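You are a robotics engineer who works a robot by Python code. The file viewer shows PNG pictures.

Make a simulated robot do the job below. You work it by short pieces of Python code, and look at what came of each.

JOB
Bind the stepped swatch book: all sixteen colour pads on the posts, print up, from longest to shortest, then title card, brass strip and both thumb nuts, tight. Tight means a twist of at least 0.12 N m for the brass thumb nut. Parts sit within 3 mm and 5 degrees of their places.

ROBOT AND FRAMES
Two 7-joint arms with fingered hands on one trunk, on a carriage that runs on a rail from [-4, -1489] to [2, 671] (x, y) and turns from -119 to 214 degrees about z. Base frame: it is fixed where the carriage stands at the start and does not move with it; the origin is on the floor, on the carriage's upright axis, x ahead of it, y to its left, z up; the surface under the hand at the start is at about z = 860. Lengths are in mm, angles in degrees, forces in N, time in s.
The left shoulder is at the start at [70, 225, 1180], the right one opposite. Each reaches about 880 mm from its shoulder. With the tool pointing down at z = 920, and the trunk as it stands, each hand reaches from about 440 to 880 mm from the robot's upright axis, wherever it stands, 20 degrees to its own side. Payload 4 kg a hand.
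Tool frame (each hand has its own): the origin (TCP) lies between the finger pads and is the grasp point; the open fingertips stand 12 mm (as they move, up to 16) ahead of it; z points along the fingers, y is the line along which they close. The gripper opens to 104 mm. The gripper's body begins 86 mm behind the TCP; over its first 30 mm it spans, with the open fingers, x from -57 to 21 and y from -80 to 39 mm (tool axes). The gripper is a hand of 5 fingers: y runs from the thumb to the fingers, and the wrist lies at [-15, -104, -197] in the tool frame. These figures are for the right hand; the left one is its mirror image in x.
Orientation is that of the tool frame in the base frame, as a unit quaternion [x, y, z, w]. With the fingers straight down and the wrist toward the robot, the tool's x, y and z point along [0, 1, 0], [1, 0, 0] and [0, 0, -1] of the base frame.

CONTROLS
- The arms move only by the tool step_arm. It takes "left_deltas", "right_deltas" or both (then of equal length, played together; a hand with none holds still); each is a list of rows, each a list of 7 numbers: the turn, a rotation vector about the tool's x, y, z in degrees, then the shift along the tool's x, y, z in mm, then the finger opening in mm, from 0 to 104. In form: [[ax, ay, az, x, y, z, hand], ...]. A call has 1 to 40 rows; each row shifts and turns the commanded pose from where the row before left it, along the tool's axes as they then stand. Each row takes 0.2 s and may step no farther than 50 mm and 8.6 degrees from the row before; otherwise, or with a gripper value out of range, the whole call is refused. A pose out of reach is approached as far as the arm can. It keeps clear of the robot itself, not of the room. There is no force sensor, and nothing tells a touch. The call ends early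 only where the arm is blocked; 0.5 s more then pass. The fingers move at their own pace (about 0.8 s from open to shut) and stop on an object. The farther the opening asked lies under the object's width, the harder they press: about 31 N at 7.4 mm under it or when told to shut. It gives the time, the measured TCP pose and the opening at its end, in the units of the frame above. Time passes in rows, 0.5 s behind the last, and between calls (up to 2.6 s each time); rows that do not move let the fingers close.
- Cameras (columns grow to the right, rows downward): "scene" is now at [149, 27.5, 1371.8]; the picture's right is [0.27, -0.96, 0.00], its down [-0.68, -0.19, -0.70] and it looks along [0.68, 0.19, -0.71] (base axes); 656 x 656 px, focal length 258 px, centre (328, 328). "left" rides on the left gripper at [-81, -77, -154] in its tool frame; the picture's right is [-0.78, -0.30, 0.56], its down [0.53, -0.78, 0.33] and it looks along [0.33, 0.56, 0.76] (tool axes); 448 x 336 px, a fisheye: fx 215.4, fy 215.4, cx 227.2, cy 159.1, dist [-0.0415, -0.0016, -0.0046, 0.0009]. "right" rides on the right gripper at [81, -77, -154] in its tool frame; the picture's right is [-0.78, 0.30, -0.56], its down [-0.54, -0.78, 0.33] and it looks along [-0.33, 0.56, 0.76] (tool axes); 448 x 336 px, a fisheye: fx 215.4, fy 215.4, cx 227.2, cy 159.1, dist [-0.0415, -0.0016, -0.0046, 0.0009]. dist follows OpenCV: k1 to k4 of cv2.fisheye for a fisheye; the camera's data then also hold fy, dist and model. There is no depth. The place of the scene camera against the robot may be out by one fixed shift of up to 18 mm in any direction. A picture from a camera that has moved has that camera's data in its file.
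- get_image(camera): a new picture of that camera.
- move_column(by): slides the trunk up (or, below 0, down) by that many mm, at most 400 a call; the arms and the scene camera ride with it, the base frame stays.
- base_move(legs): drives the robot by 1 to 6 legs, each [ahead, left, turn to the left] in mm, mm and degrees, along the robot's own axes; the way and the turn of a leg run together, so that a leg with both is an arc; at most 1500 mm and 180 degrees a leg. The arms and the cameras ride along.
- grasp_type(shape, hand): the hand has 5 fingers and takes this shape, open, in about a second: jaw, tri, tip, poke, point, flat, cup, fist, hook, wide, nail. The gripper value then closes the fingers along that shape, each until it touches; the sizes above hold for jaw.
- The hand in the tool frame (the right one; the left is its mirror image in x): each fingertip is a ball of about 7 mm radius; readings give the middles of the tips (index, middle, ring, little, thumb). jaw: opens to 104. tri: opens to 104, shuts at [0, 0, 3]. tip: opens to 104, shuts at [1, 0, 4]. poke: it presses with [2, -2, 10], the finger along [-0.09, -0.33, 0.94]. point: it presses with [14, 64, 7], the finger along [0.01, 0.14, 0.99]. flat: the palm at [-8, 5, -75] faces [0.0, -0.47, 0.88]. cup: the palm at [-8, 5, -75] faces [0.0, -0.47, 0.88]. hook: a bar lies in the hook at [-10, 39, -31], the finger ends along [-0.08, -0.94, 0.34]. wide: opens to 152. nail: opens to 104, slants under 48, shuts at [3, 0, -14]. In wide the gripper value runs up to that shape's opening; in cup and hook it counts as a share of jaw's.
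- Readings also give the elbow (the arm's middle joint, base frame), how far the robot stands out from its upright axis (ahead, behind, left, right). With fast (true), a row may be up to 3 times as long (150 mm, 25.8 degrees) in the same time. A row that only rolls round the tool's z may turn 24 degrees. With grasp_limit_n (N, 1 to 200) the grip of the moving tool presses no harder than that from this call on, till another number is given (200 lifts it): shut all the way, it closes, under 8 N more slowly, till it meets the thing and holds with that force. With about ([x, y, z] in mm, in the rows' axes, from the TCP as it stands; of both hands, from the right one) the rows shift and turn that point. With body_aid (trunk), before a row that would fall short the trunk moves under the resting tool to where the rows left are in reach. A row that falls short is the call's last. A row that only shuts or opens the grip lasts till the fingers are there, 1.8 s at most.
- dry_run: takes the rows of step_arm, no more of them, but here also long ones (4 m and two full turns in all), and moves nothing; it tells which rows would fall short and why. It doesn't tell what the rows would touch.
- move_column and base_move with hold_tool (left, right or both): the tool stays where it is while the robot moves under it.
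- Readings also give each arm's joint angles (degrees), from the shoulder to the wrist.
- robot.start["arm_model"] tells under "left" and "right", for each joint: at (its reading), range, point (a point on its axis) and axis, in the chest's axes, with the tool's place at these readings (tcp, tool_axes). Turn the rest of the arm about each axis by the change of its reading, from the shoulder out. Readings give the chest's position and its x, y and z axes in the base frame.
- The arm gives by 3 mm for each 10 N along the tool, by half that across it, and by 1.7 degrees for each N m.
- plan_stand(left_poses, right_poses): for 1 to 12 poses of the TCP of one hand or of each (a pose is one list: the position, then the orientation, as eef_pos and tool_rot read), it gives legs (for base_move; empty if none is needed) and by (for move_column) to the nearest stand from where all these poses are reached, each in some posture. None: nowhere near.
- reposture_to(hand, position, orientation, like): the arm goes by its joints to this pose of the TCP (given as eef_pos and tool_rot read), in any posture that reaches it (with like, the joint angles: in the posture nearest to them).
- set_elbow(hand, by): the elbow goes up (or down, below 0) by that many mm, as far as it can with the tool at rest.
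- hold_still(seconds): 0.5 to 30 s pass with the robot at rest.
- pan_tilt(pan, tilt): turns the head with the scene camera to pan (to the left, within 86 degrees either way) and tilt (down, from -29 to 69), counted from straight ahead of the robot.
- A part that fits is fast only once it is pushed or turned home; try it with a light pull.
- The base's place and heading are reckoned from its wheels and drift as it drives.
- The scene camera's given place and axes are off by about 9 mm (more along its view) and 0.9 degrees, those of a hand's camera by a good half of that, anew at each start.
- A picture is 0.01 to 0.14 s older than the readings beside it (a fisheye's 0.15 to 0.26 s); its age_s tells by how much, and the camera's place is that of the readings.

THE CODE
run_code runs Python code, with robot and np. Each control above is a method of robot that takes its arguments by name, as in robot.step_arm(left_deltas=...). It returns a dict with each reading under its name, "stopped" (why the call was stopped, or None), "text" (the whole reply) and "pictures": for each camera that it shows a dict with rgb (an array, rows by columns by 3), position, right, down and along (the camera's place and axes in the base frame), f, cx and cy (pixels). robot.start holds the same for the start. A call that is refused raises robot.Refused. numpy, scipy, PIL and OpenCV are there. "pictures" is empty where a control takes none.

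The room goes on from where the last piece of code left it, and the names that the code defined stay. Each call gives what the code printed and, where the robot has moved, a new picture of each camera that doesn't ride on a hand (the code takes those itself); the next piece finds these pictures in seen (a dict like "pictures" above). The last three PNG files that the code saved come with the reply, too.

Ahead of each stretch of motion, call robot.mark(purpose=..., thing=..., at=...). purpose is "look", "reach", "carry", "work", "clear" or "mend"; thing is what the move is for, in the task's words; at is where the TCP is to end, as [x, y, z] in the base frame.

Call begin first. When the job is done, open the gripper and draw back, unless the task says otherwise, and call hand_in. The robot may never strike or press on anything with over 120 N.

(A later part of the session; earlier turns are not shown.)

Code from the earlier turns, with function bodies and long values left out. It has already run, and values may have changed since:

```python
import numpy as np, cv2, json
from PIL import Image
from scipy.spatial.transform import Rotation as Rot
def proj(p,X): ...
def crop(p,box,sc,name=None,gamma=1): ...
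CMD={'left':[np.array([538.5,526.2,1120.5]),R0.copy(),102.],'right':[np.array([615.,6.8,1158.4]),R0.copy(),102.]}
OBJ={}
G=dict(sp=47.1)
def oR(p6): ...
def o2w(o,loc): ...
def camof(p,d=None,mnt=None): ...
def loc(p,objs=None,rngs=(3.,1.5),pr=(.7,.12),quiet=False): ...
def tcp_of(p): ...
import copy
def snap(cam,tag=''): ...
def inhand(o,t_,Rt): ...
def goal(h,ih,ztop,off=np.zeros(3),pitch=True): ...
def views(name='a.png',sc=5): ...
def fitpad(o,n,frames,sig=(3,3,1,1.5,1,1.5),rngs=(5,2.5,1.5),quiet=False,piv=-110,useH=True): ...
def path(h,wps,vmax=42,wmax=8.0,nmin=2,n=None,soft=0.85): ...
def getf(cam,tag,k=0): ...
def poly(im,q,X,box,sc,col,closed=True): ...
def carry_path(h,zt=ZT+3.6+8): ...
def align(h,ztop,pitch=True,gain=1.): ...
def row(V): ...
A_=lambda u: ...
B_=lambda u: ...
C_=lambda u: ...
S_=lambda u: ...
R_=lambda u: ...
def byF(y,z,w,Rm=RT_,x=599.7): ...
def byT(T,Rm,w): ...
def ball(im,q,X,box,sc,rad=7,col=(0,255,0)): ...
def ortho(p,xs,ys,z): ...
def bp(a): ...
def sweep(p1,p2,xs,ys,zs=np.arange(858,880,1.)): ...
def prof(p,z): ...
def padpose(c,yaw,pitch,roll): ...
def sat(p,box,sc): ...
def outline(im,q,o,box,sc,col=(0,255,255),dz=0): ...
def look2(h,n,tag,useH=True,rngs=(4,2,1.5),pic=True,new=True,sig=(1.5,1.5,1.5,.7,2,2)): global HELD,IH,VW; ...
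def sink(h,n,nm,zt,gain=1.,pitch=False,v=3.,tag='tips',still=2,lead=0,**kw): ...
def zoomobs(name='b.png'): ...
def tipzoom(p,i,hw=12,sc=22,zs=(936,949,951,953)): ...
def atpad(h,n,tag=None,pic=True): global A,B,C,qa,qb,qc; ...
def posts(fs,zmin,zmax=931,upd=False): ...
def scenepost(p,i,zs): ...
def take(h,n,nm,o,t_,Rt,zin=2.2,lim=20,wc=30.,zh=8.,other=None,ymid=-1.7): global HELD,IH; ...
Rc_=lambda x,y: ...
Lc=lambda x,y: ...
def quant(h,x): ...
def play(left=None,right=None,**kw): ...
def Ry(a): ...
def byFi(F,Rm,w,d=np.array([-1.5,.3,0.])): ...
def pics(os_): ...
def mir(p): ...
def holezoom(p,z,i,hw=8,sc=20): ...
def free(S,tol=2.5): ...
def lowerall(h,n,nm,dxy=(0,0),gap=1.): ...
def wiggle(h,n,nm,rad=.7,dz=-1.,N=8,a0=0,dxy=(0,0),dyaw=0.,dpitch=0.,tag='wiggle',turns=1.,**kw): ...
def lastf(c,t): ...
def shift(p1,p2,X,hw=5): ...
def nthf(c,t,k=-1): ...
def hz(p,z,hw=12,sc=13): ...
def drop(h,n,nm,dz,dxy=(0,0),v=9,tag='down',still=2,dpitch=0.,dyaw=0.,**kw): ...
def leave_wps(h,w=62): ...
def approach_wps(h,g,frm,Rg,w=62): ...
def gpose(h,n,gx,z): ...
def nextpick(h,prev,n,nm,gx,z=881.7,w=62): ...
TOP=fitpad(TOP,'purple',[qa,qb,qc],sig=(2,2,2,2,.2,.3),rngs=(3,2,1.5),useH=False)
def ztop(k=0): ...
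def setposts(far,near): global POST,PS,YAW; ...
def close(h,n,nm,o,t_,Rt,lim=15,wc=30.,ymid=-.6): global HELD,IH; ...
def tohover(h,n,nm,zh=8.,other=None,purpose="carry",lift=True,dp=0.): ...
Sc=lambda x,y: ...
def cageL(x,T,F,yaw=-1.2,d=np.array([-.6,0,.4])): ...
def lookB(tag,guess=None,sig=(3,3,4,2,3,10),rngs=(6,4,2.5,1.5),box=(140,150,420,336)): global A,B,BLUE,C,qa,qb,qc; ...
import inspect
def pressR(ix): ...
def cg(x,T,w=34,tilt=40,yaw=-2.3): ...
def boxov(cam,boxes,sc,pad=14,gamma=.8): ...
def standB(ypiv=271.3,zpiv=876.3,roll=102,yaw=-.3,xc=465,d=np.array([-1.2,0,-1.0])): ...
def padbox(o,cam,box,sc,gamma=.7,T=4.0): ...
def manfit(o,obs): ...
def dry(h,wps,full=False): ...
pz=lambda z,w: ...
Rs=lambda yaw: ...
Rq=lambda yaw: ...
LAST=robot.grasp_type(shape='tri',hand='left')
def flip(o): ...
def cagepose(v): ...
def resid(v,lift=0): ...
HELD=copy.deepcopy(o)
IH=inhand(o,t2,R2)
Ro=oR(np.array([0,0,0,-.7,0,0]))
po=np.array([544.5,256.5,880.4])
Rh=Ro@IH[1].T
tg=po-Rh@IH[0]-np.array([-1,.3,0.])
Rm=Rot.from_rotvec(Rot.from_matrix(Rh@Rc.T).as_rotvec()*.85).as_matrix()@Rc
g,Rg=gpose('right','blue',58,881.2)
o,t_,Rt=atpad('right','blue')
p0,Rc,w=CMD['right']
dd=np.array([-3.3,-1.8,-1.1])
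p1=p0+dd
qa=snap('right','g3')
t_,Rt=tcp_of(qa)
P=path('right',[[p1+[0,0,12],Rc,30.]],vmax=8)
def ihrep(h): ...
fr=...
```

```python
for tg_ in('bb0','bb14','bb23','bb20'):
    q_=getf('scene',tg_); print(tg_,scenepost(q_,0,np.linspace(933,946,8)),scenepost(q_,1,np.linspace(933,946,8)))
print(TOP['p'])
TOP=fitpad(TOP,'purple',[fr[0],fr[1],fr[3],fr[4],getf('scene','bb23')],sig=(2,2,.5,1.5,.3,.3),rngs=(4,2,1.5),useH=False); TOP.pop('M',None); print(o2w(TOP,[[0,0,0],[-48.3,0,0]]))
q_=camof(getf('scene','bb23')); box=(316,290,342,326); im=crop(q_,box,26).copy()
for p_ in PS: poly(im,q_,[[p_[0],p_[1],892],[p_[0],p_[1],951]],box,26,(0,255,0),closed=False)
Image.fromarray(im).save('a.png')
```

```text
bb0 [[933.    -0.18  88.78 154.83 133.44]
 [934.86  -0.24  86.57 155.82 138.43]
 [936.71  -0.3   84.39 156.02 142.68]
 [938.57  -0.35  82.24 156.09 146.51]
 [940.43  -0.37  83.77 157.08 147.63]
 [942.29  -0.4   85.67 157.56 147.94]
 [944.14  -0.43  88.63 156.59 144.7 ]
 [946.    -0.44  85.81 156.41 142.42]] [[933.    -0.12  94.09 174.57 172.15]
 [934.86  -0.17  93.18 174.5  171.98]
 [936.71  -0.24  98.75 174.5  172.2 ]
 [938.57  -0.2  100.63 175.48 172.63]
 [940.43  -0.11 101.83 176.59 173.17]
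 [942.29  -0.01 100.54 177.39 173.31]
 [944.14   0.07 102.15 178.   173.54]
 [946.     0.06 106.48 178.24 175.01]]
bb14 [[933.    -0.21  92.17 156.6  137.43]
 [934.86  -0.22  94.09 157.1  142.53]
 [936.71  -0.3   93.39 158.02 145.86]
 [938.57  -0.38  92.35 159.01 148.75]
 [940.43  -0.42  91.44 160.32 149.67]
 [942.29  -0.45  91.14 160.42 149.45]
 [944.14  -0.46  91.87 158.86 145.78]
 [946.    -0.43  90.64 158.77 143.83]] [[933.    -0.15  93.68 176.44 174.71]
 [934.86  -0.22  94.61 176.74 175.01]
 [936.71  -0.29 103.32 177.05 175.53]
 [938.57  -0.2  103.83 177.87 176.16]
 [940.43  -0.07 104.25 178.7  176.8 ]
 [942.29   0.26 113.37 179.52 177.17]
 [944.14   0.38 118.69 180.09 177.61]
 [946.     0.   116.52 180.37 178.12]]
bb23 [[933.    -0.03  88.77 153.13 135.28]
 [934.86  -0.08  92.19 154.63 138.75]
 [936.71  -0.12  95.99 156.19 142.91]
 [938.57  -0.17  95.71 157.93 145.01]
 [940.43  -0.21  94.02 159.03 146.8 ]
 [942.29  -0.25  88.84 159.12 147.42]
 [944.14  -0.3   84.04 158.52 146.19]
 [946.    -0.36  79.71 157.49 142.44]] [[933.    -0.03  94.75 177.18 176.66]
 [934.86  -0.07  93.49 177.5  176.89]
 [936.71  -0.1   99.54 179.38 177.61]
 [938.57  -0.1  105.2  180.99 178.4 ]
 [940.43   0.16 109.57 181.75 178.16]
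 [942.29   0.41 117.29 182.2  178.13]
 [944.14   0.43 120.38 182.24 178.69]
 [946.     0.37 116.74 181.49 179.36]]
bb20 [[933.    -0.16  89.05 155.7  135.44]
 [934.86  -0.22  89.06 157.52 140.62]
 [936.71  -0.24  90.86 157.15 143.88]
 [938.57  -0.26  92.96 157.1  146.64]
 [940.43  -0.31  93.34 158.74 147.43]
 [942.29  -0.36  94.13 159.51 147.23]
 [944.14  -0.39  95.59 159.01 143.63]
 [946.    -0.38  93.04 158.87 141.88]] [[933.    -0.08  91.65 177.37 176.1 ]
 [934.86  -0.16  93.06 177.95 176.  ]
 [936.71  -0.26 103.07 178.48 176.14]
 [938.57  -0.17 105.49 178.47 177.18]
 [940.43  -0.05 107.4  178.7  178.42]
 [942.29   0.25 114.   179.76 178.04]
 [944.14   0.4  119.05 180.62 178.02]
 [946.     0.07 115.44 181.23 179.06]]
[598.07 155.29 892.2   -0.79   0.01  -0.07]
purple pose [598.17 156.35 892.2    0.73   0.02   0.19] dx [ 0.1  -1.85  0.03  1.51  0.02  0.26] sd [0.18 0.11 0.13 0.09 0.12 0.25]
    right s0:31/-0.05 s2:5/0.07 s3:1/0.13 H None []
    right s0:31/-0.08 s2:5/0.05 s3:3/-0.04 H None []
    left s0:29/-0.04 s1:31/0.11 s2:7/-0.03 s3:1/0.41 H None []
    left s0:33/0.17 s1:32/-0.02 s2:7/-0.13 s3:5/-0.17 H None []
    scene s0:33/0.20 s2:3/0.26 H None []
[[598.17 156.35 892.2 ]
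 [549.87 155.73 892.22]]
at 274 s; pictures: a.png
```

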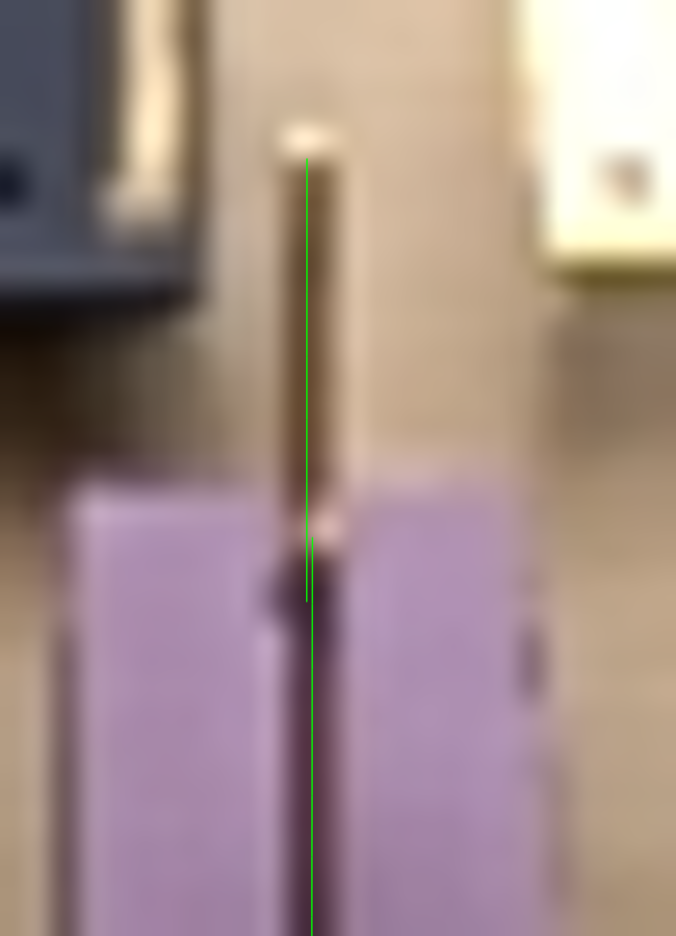

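```python
setposts((597.35,155.55),(549.25,156.5))
S=tohover('right','blue','blue colour pad',zh=20,lift=False); ihrep('right')
```

```text
posts [array([597.35, 155.55]), array([549.25, 156.5 ])] yaw -1.13
right cmd [539.72 157.38 975.62] err [-0.82  1.32 -0.12] rot [ 0.23 -0.12 -0.17] w 36.8 t 276.5 n 11
off [-2.22  1.58 -0.97] [ 0.09 -0.15 -0.13] sd [0.25 0.31 0.41] | by hand: err [-1.53  0.45 -1.72  0.56] z [974.46 973.78]
blue pose [597.01 155.95 974.5   -0.89  -0.65   0.82] dx [ 0.37 -0.42  0.19  0.36  0.15  1.12] sd [0.14 0.15 0.16 0.13 0.14 0.49]
    right s0:16/-0.16 s1:16/-0.61 s3:7/0.32 H [1.] [0.03 0.13]
    left s0:10/0.05 s1:19/-0.18 s2:7/0.20 s3:2/0.52 H [0.] [-0.18 -0.06]
    scene s0:16/0.14 s1:17/0.07 s3:7/-0.46 H None []
FIT err [-1.14  0.4  -1.35  0.2 ] z [974.5  973.95] edges [39, 38, 40] in-hand move [-0.38 -0.04 -0.04] width 36.8
gx 59.5 pinch y,z [-2.08  0.83] ypr [-0.09 -0.5  -0.73]
at 277 s; pictures: scene, a.png
```

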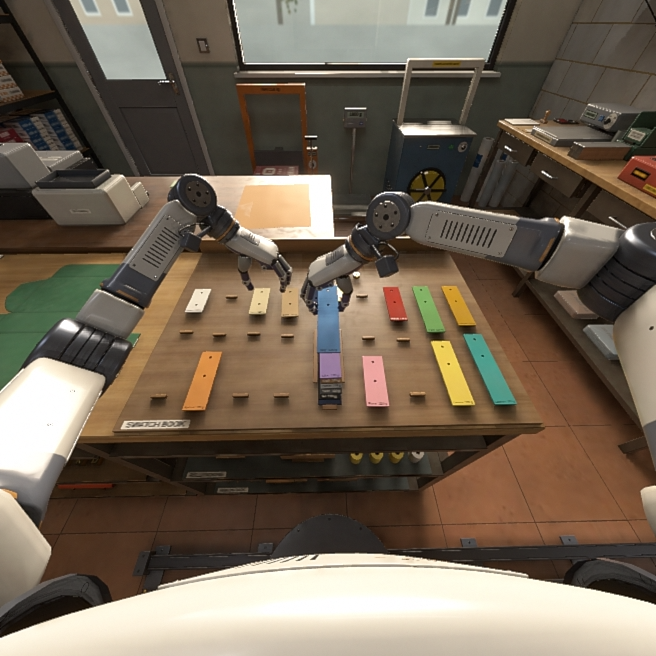

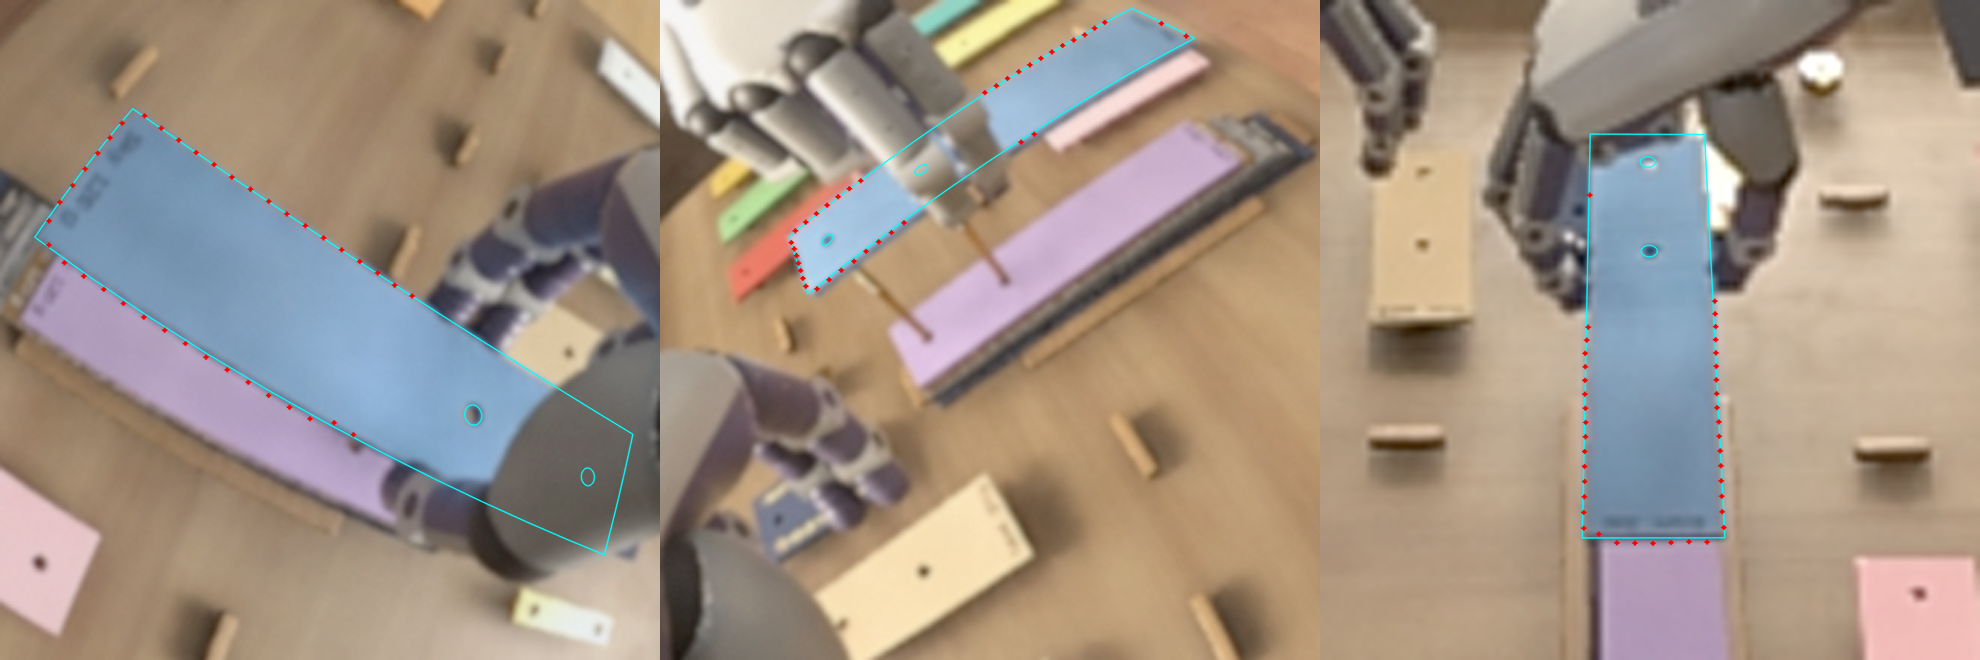

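```python
S=sink('right','blue','blue colour pad',956.6,pitch=True,v=7); ihrep('right')
def holeview(name='b.png'):
    ims=[]
    for p in VW:
        q=camof(p)
        for i in(0,1):
            X=o2w(HELD,[-i*G['sp'],0,0]); u=np.round(proj(q,X)).astype(int); hw=10 if p['cam']!='scene' else 6; sc=300//(2*hw)
            H_,W_=p['rgb'].shape[:2]
            if u.min()<hw or u[0]>W_-hw or u[1]>H_-hw: ims.append(np.zeros((600,300,3),np.uint8)); continue
            box=(u[0]-hw,u[1]-hw,u[0]+hw,u[1]+hw); im=crop(p,box,sc); im2=im.copy(); an=np.linspace(0,6.283,17)
            poly(im2,q,o2w(HELD,np.c_[-i*G['sp']+3*np.cos(an),3*np.sin(an),0*an]),box,sc,(0,255,255))
            poly(im2,q,np.c_[PS[i][0]+2*np.cos(an),PS[i][1]+2*np.sin(an),951+0*an],box,sc,(0,255,0))
            ims.append(np.vstack([im,im2]))
    Image.fromarray(np.hstack(ims)).save(name)
holeview()
```

```text
corr [  1.26  -0.15 -17.22] [ 0.01  0.65 -0.24]
right cmd [540.99 157.23 958.4 ] err [ 0.01  1.37 -0.9 ] rot [ 0.11 -0.08  0.18] w 36.8 t 277.6 n 5
off [-0.57  1.97 -0.85] [ 0.03 -0.    0.16] sd [0.22 0.28 0.36] | by hand: err [1.76 0.68 1.55 0.45] z [956.57 956.69]
blue pose [599.97 156.26 956.33  -0.89   0.12   1.  ] dx [ 0.06  0.07 -0.27 -0.04 -0.03  0.24] sd [0.14 0.14 0.16 0.12 0.14 0.46]
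    right s0:16/-0.11 s1:14/-0.76 s3:7/0.19 H [1.] [-0.1   0.12]
    left s0:21/-0.07 s1:21/-0.14 s2:7/0.49 s3:5/0.89 H [0.] [-0.05  0.04]
    scene s0:17/0.06 s1:18/0.05 s3:7/-0.74 H None []
FIT err [1.82 0.71 1.61 0.52] z [956.33 956.43] edges [37, 54, 42] in-hand move [-0.06  0.03  0.24] width 36.8
gx 59.6 pinch y,z [-2.01  1.1 ] ypr [-0.05 -0.53 -0.97]
at 278 s; pictures: scene, a.png, b.png
```

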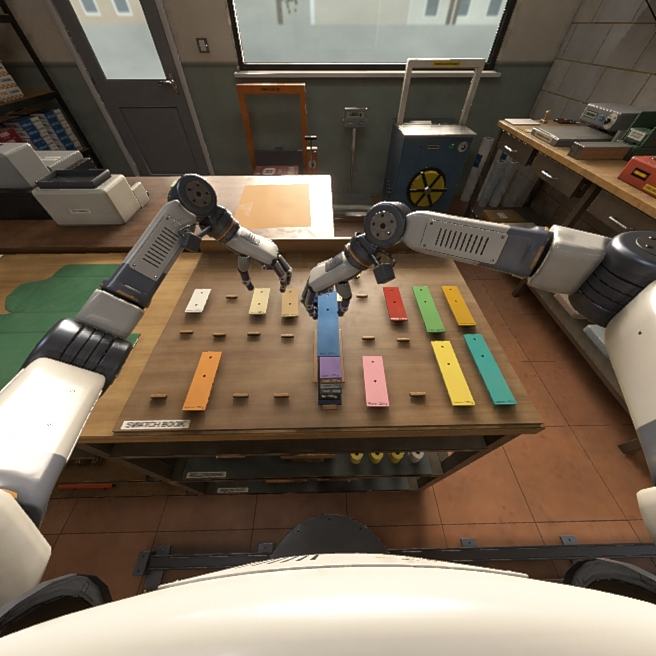

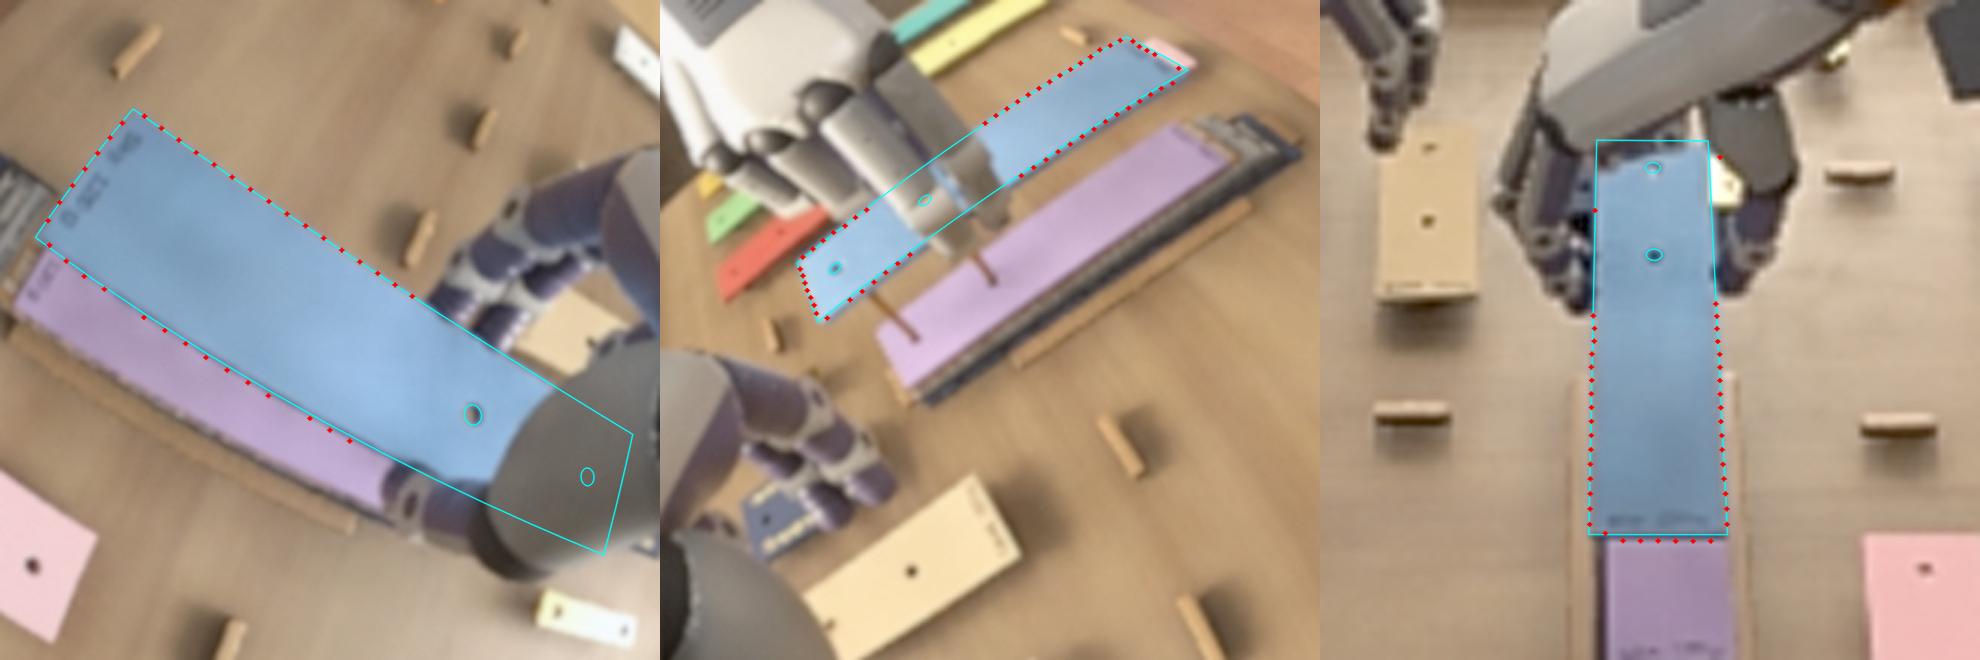

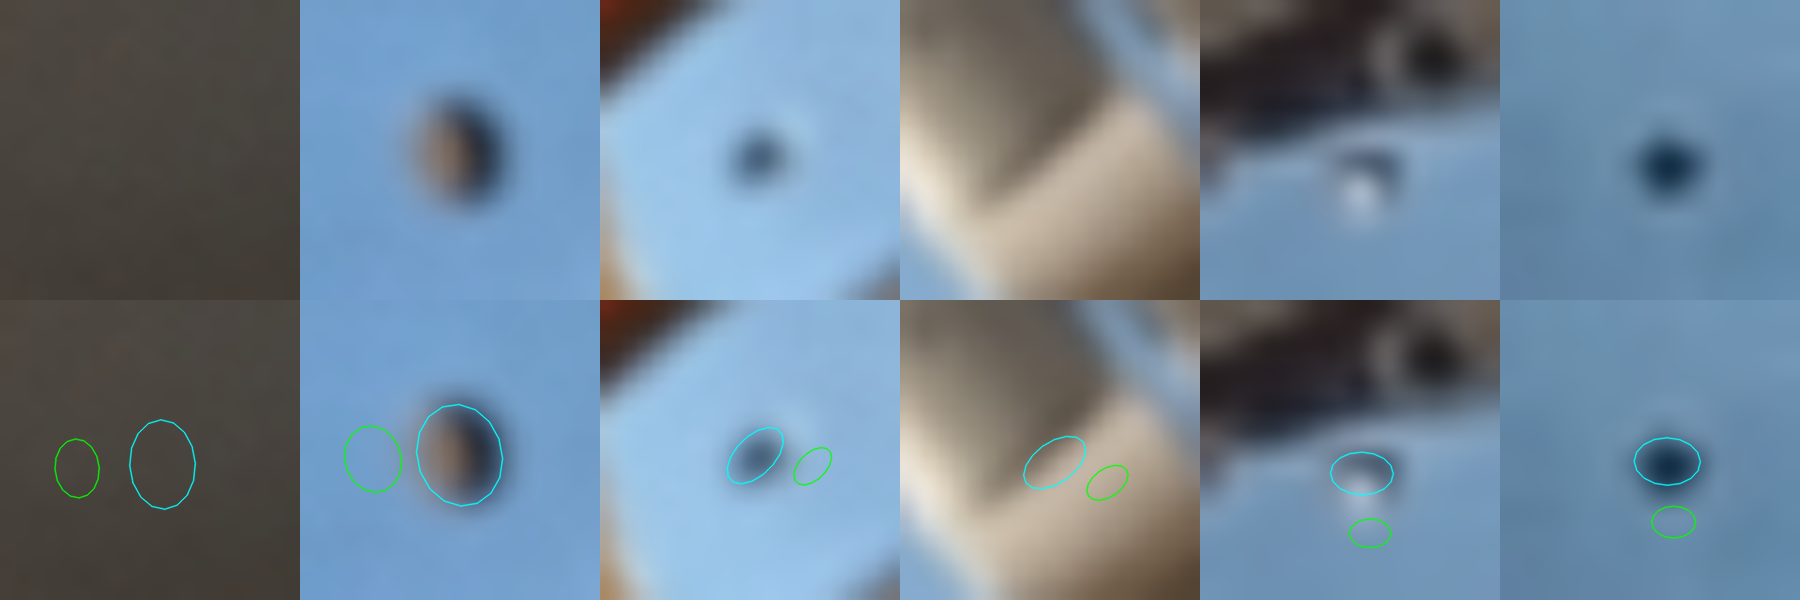

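```python
S=sink('right','blue','blue colour pad',951.3,lead=1,v=2.5,useH=False); ihrep('right'); holeview()
```

```text
corr [-1.7  -0.47 -5.08] [ 0.   -0.   -0.24]
right cmd [539.28 156.76 953.32] err [-0.08  1.54  0.48] rot [ 0.11  0.04 -0.15] w 37.0 t 279.1 n 6
off [-0.61  2.52  0.41] [ 0.07 -0.12 -0.1 ] sd [0.21 0.28 0.38] | by hand: err [ 0.06  0.27 -0.14  0.5 ] z [952.63 952.63]
blue pose [598.26 155.45 952.35  -1.56   0.12   1.12] dx [ 0.06 -0.19 -0.15 -0.17  0.12  0.07] sd [0.19 0.23 0.22 0.17 0.18 0.47]
    right s0:16/-0.17 s1:13/-0.82 s3:7/0.12 H None []
    left s0:22/-0.06 s1:21/-0.15 s2:7/0.43 s3:4/0.84 H None []
    scene s0:17/0.10 s1:18/-0.02 s3:7/-0.84 H None []
FIT err [ 0.11 -0.1  -0.09  0.27] z [952.35 952.45] edges [36, 54, 42] in-hand move [-0.06 -0.37  0.28] width 37.0
gx 59.7 pinch y,z [-2.2   1.25] ypr [ 0.12 -0.41 -1.04]
at 279 s; pictures: scene, a.png, b.png
```

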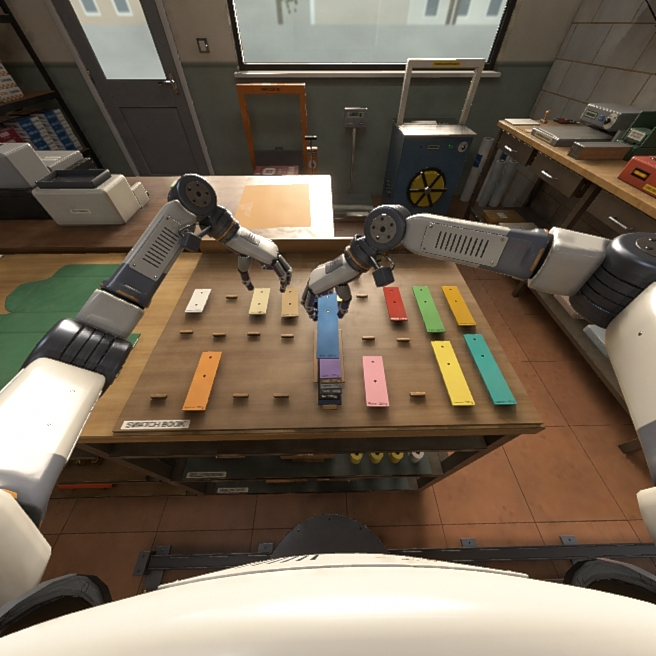

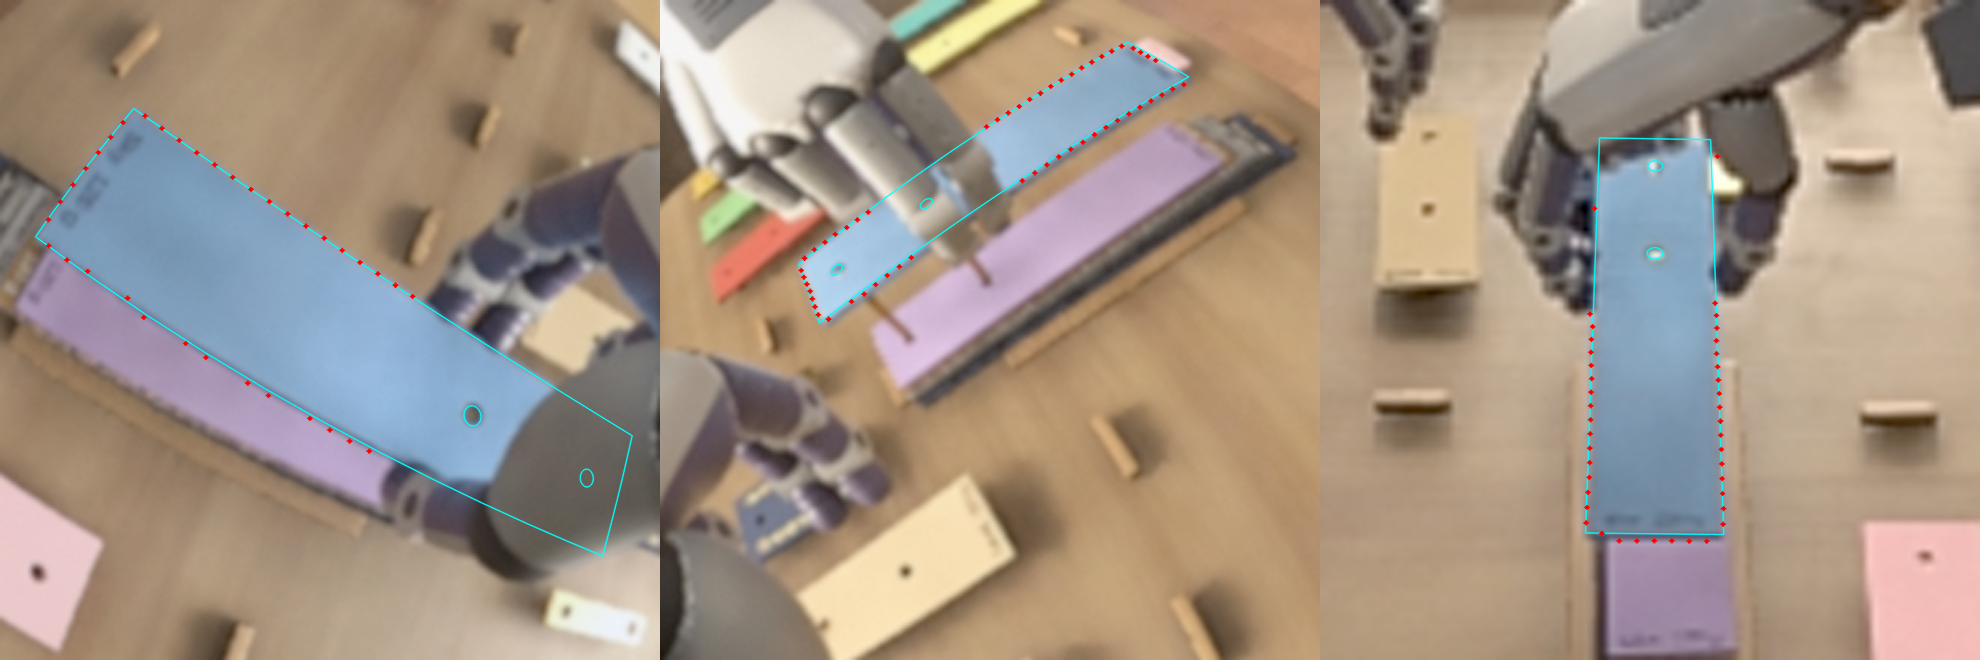

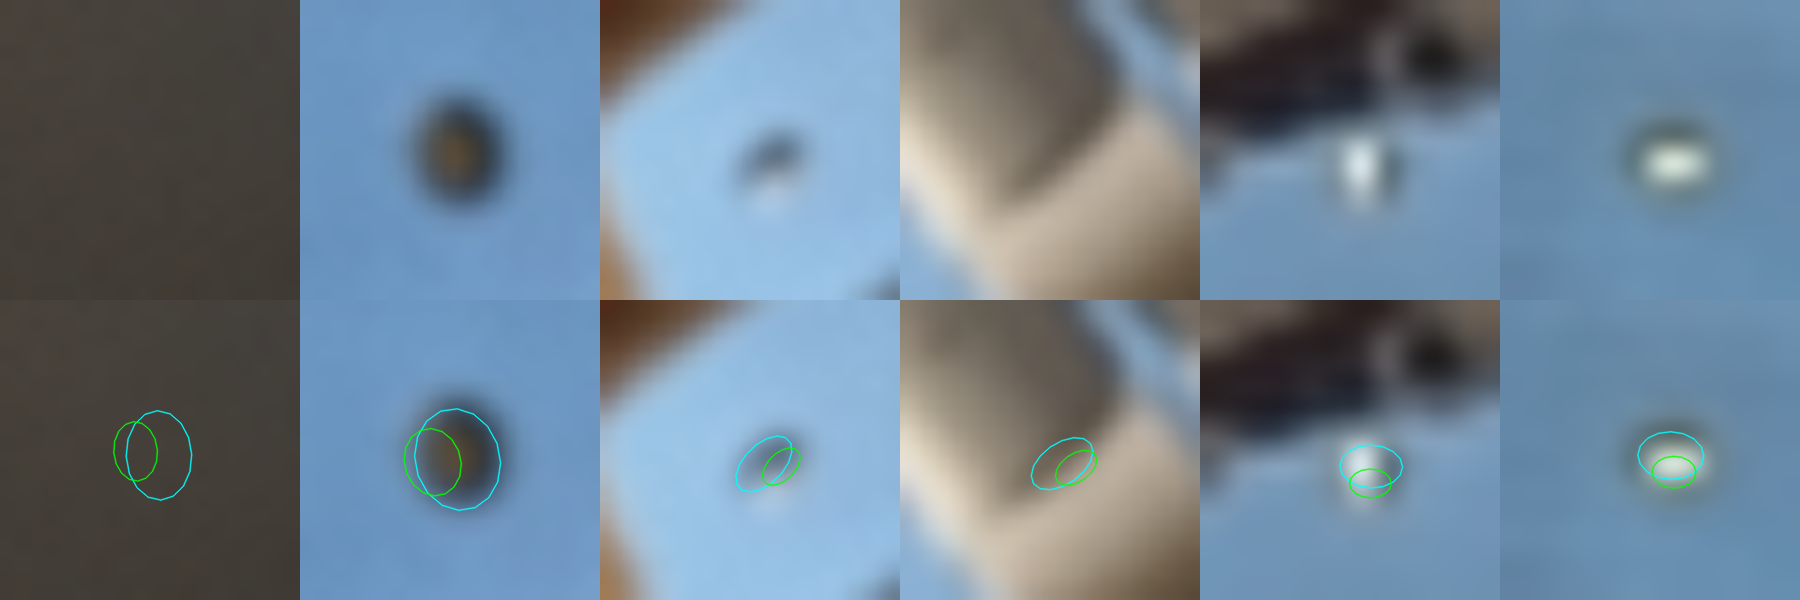

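```python
S=drop('right','blue','blue colour pad',-16.3,dyaw=.5,dxy=(0,-.15),v=6); ihrep('right'); holeview()
```

```text
right cmd [539.28 156.61 937.02] err [-0.28  0.79  1.08] rot [ 0.11 -0.08 -0.2 ] w 37.7 t 280.2 n 5
off [-0.34  2.28  0.83] [-0.01 -0.11 -0.11] sd [0.19 0.25 0.44] | by hand: err [ 0.41  0.03  0.2  -0.02] z [936.47 936.58]
blue pose [598.12 155.74 940.02  -0.86  -2.9    1.09] dx [-0.36 -0.07  0.4   0.21 -3.03  0.06] sd [0.21 0.23 0.26 0.18 0.21 0.52]
    right s0:16/0.07 s1:17/0.75 s3:7/0.13 H None []
    left s0:21/0.79 s1:17/0.04 s2:7/0.37 s3:6/0.12 H None []
    scene s0:14/-0.33 s1:19/-0.03 s3:6/0.22 H None []
FIT err [-0.03  0.19 -0.17 -0.04] z [940.02 937.58] edges [40, 51, 39] in-hand move [ 0.47  0.14 -3.55] width 37.7
gx 59.3 pinch y,z [-2.27  0.83] ypr [-0.08 -3.44 -1.1 ]
at 280 s; pictures: scene, a.png, b.png
```

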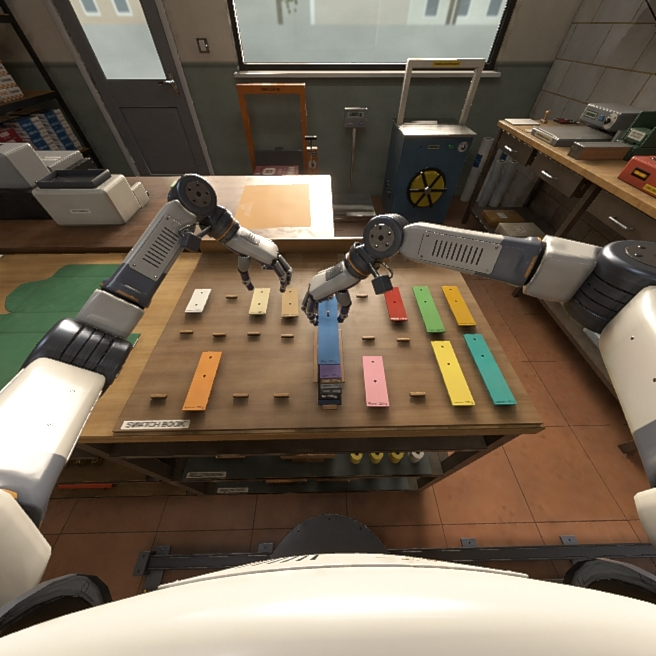

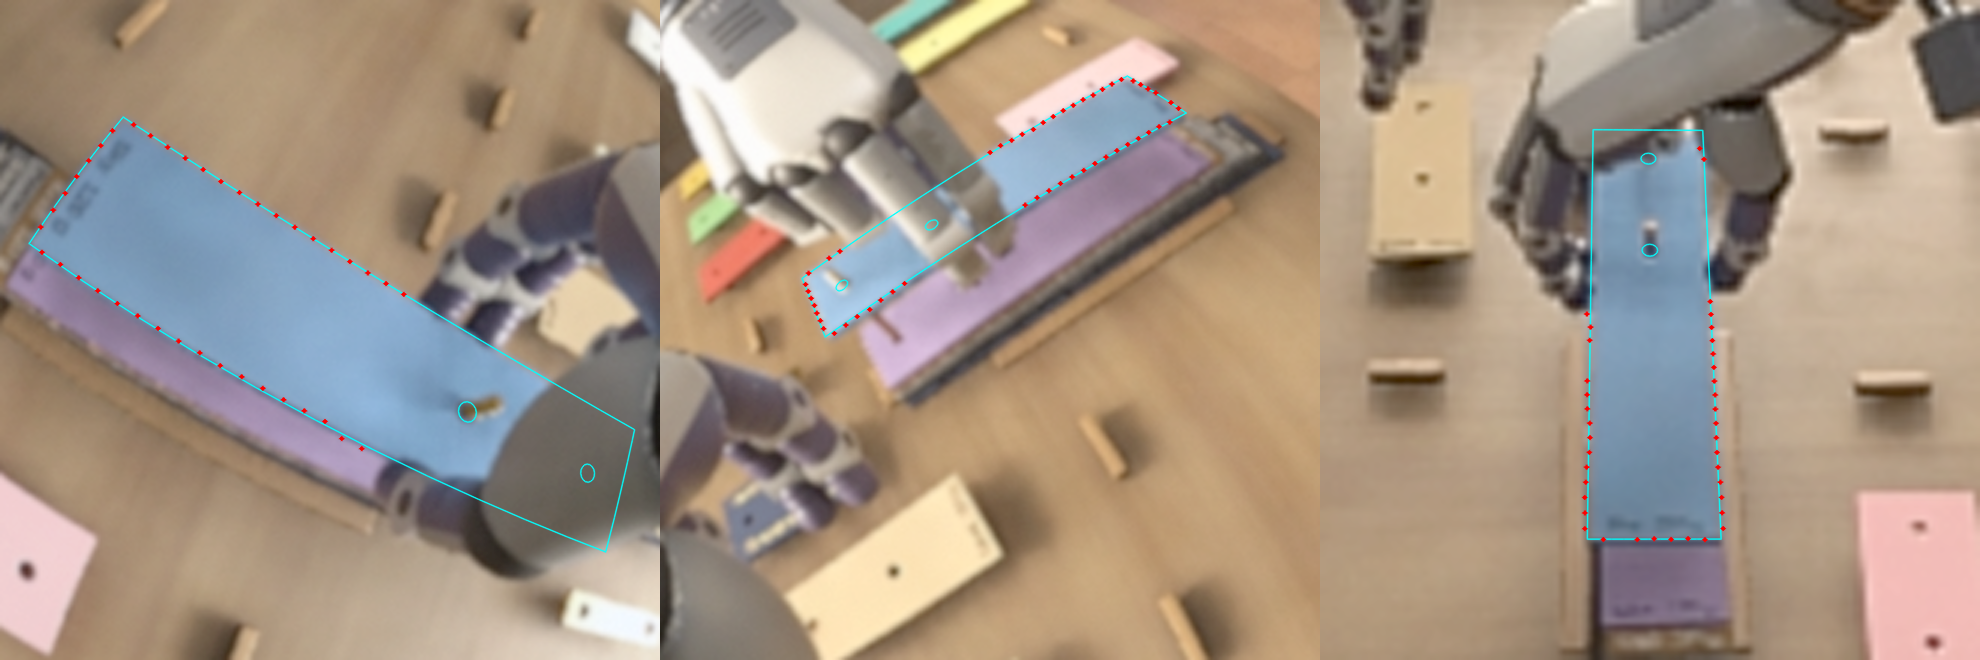

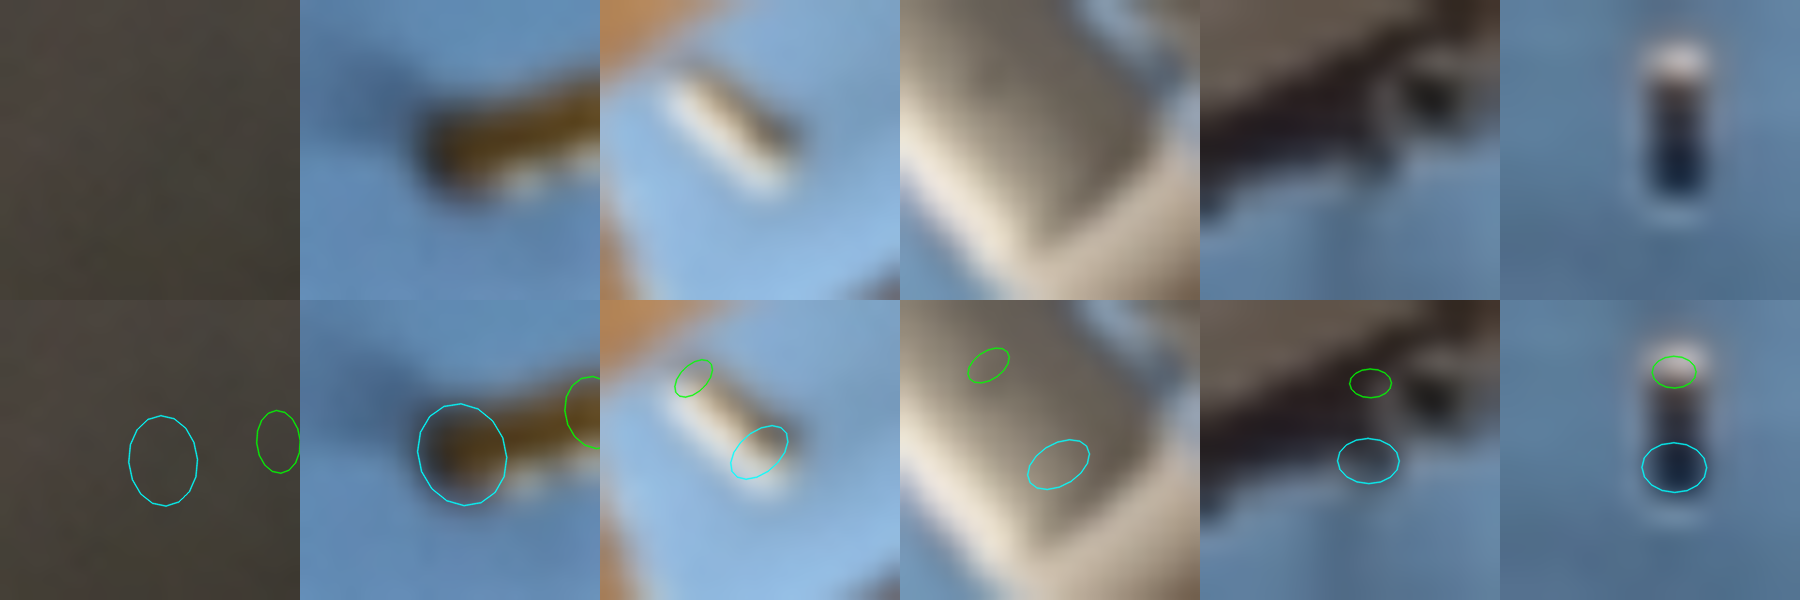

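```python
S=drop('right','blue','blue colour pad',-1.2,dyaw=.6,dxy=(0,-.1),v=6); ihrep('right'); holeview()
```

```text
right cmd [539.28 156.51 935.82] err [0.52 1.09 1.38] rot [-0.   -0.08 -0.34] w 37.7 t 281.1 n 4
off [-0.22  2.15  0.33] [ 0.02 -0.09 -0.22] sd [0.19 0.25 0.43] | by hand: err [ 0.12  0.46 -0.04 -0.18] z [938.29 935.86]
blue pose [598.25 155.65 938.28  -0.48  -2.82   1.48] dx [-0.02 -0.25  0.06 -0.11  0.06  0.36] sd [0.21 0.24 0.27 0.18 0.22 0.52]
    right s0:16/0.05 s1:16/0.89 s3:7/0.14 H None []
    left s0:21/0.51 s1:17/0.05 s2:7/0.32 s3:6/-0.05 H None []
    scene s0:15/-0.34 s1:19/-0.08 s3:5/0.48 H None []
FIT err [ 0.1   0.1  -0.05 -0.45] z [938.28 935.91] edges [39, 51, 39] in-hand move [ 0.01 -0.36  0.01] width 37.7
gx 59.2 pinch y,z [-2.52  0.77] ypr [ 0.02 -3.38 -1.46]
at 281 s; pictures: scene, a.png, b.png
```

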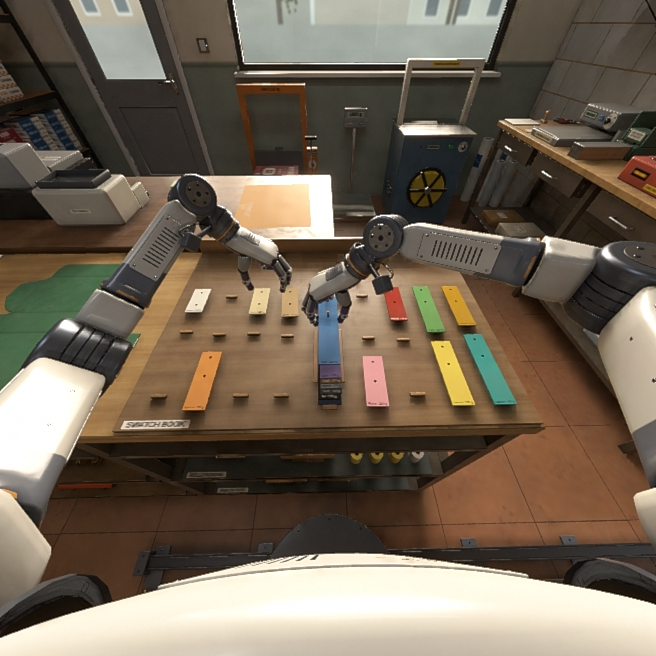

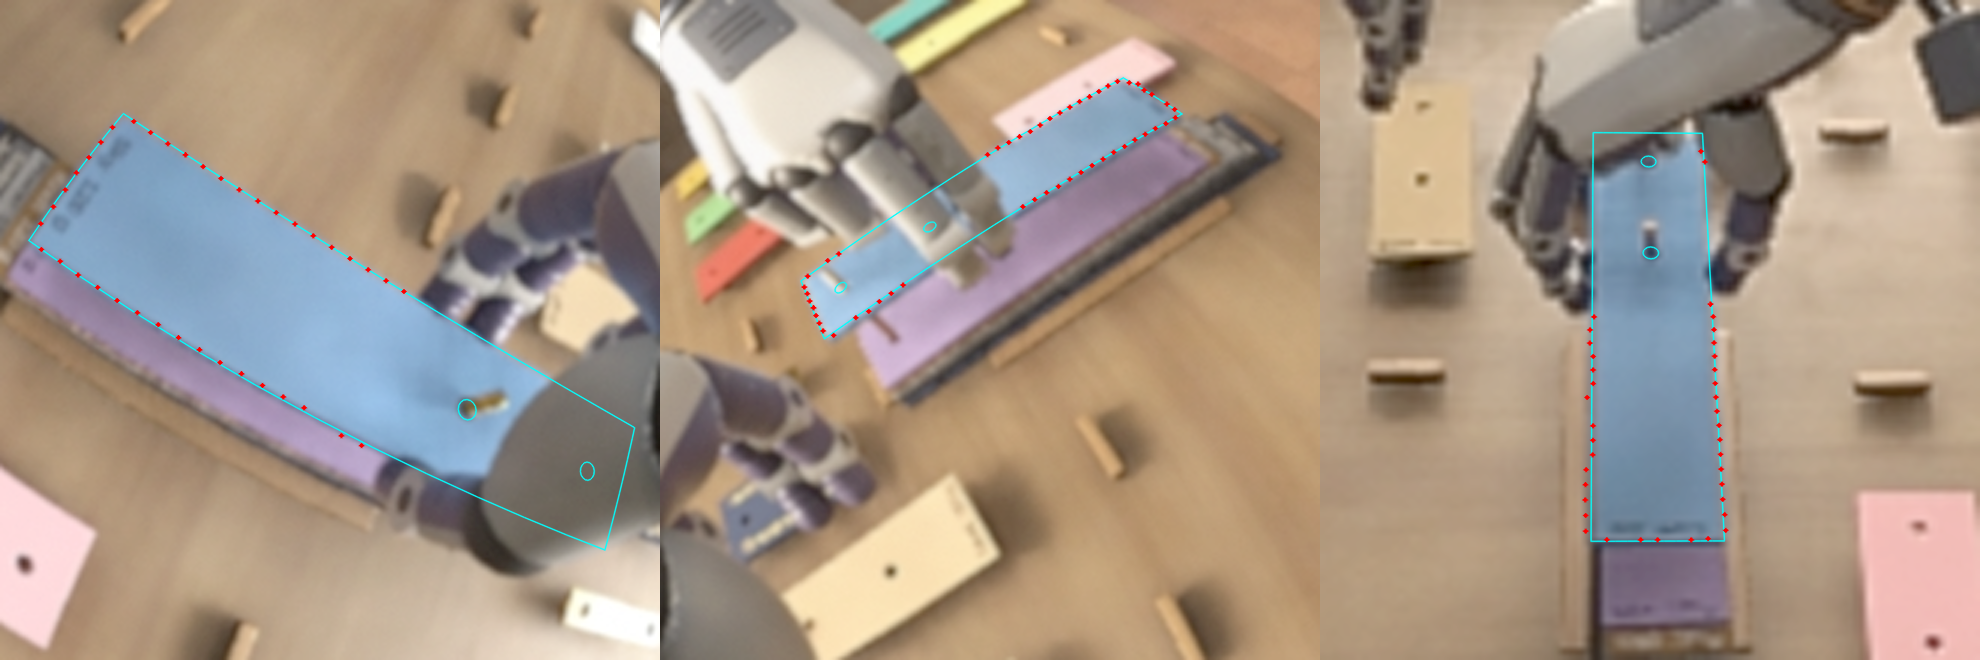

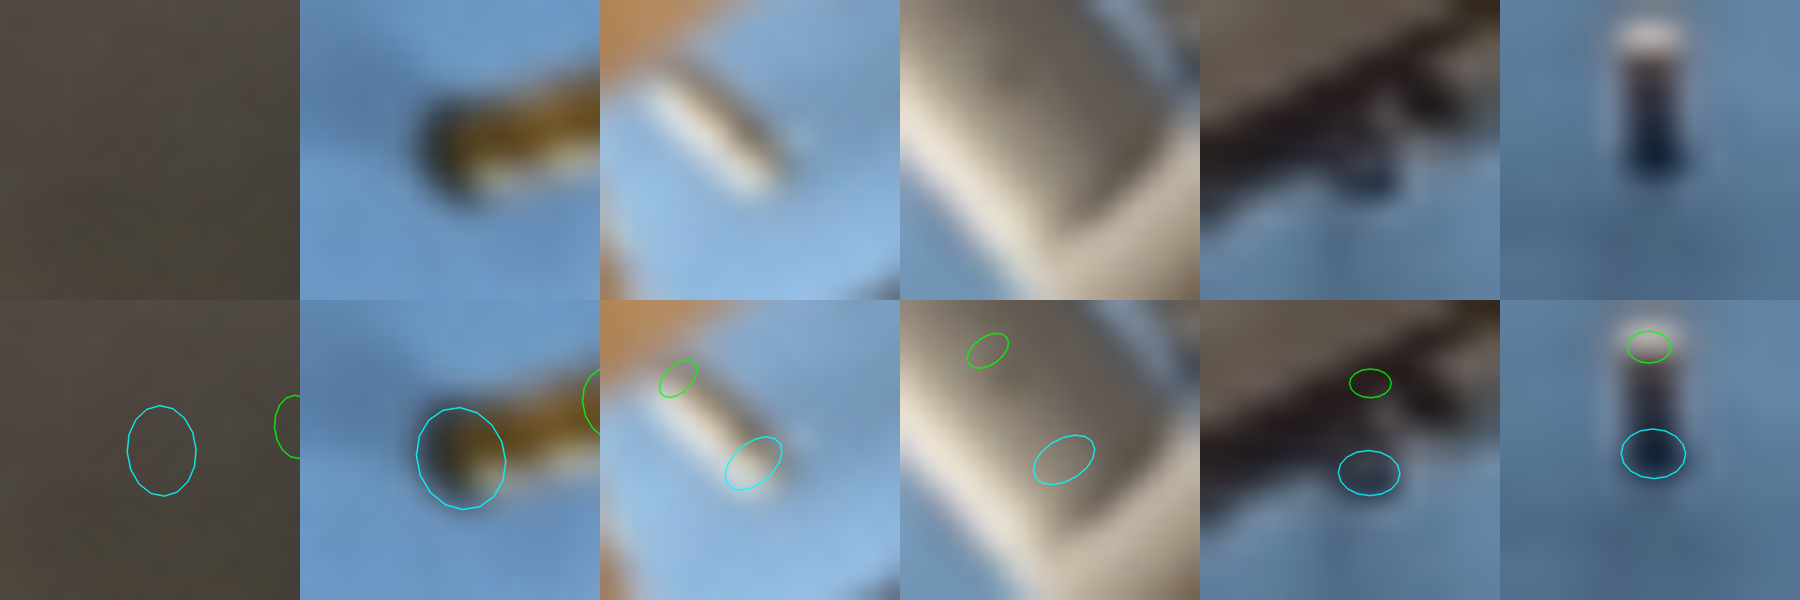

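```python
S=drop('right','blue','blue colour pad',-.2,dyaw=-.3,dxy=(0,.3),dpitch=2.7,v=.1); ihrep('right'); holeview()
```

```text
right cmd [539.28 156.81 935.62] err [ 0.52  1.09 -0.02] rot [ 0.12 -0.26 -0.04] w 37.4 t 282.0 n 4
off [-0.25  2.14 -0.56] [ 0.1  -0.27  0.13] sd [0.2  0.26 0.48] | by hand: err [ 0.11  0.44 -0.1  -0.15] z [934.59 934.33]
blue pose [598.32 156.02 934.74  -0.64  -0.04   0.98] dx [ 0.06  0.24  0.42 -0.21  0.26 -0.56] sd [0.23 0.24 0.31 0.18 0.24 0.53]
    right s0:16/0.20 s1:17/0.93 s3:6/-0.04 H None []
    left s0:21/0.55 s1:16/0.19 s3:6/0.00 H None []
    scene s0:15/-0.37 s1:18/-0.13 s3:7/0.29 H None []
FIT err [ 0.17  0.47 -0.04  0.06] z [934.74 934.71] edges [39, 43, 40] in-hand move [-0.05  0.03 -0.16] width 37.4
gx 59.3 pinch y,z [-2.28  0.36] ypr [ 0.23 -3.12 -0.91]
at 282 s; pictures: scene, a.png, b.png
```

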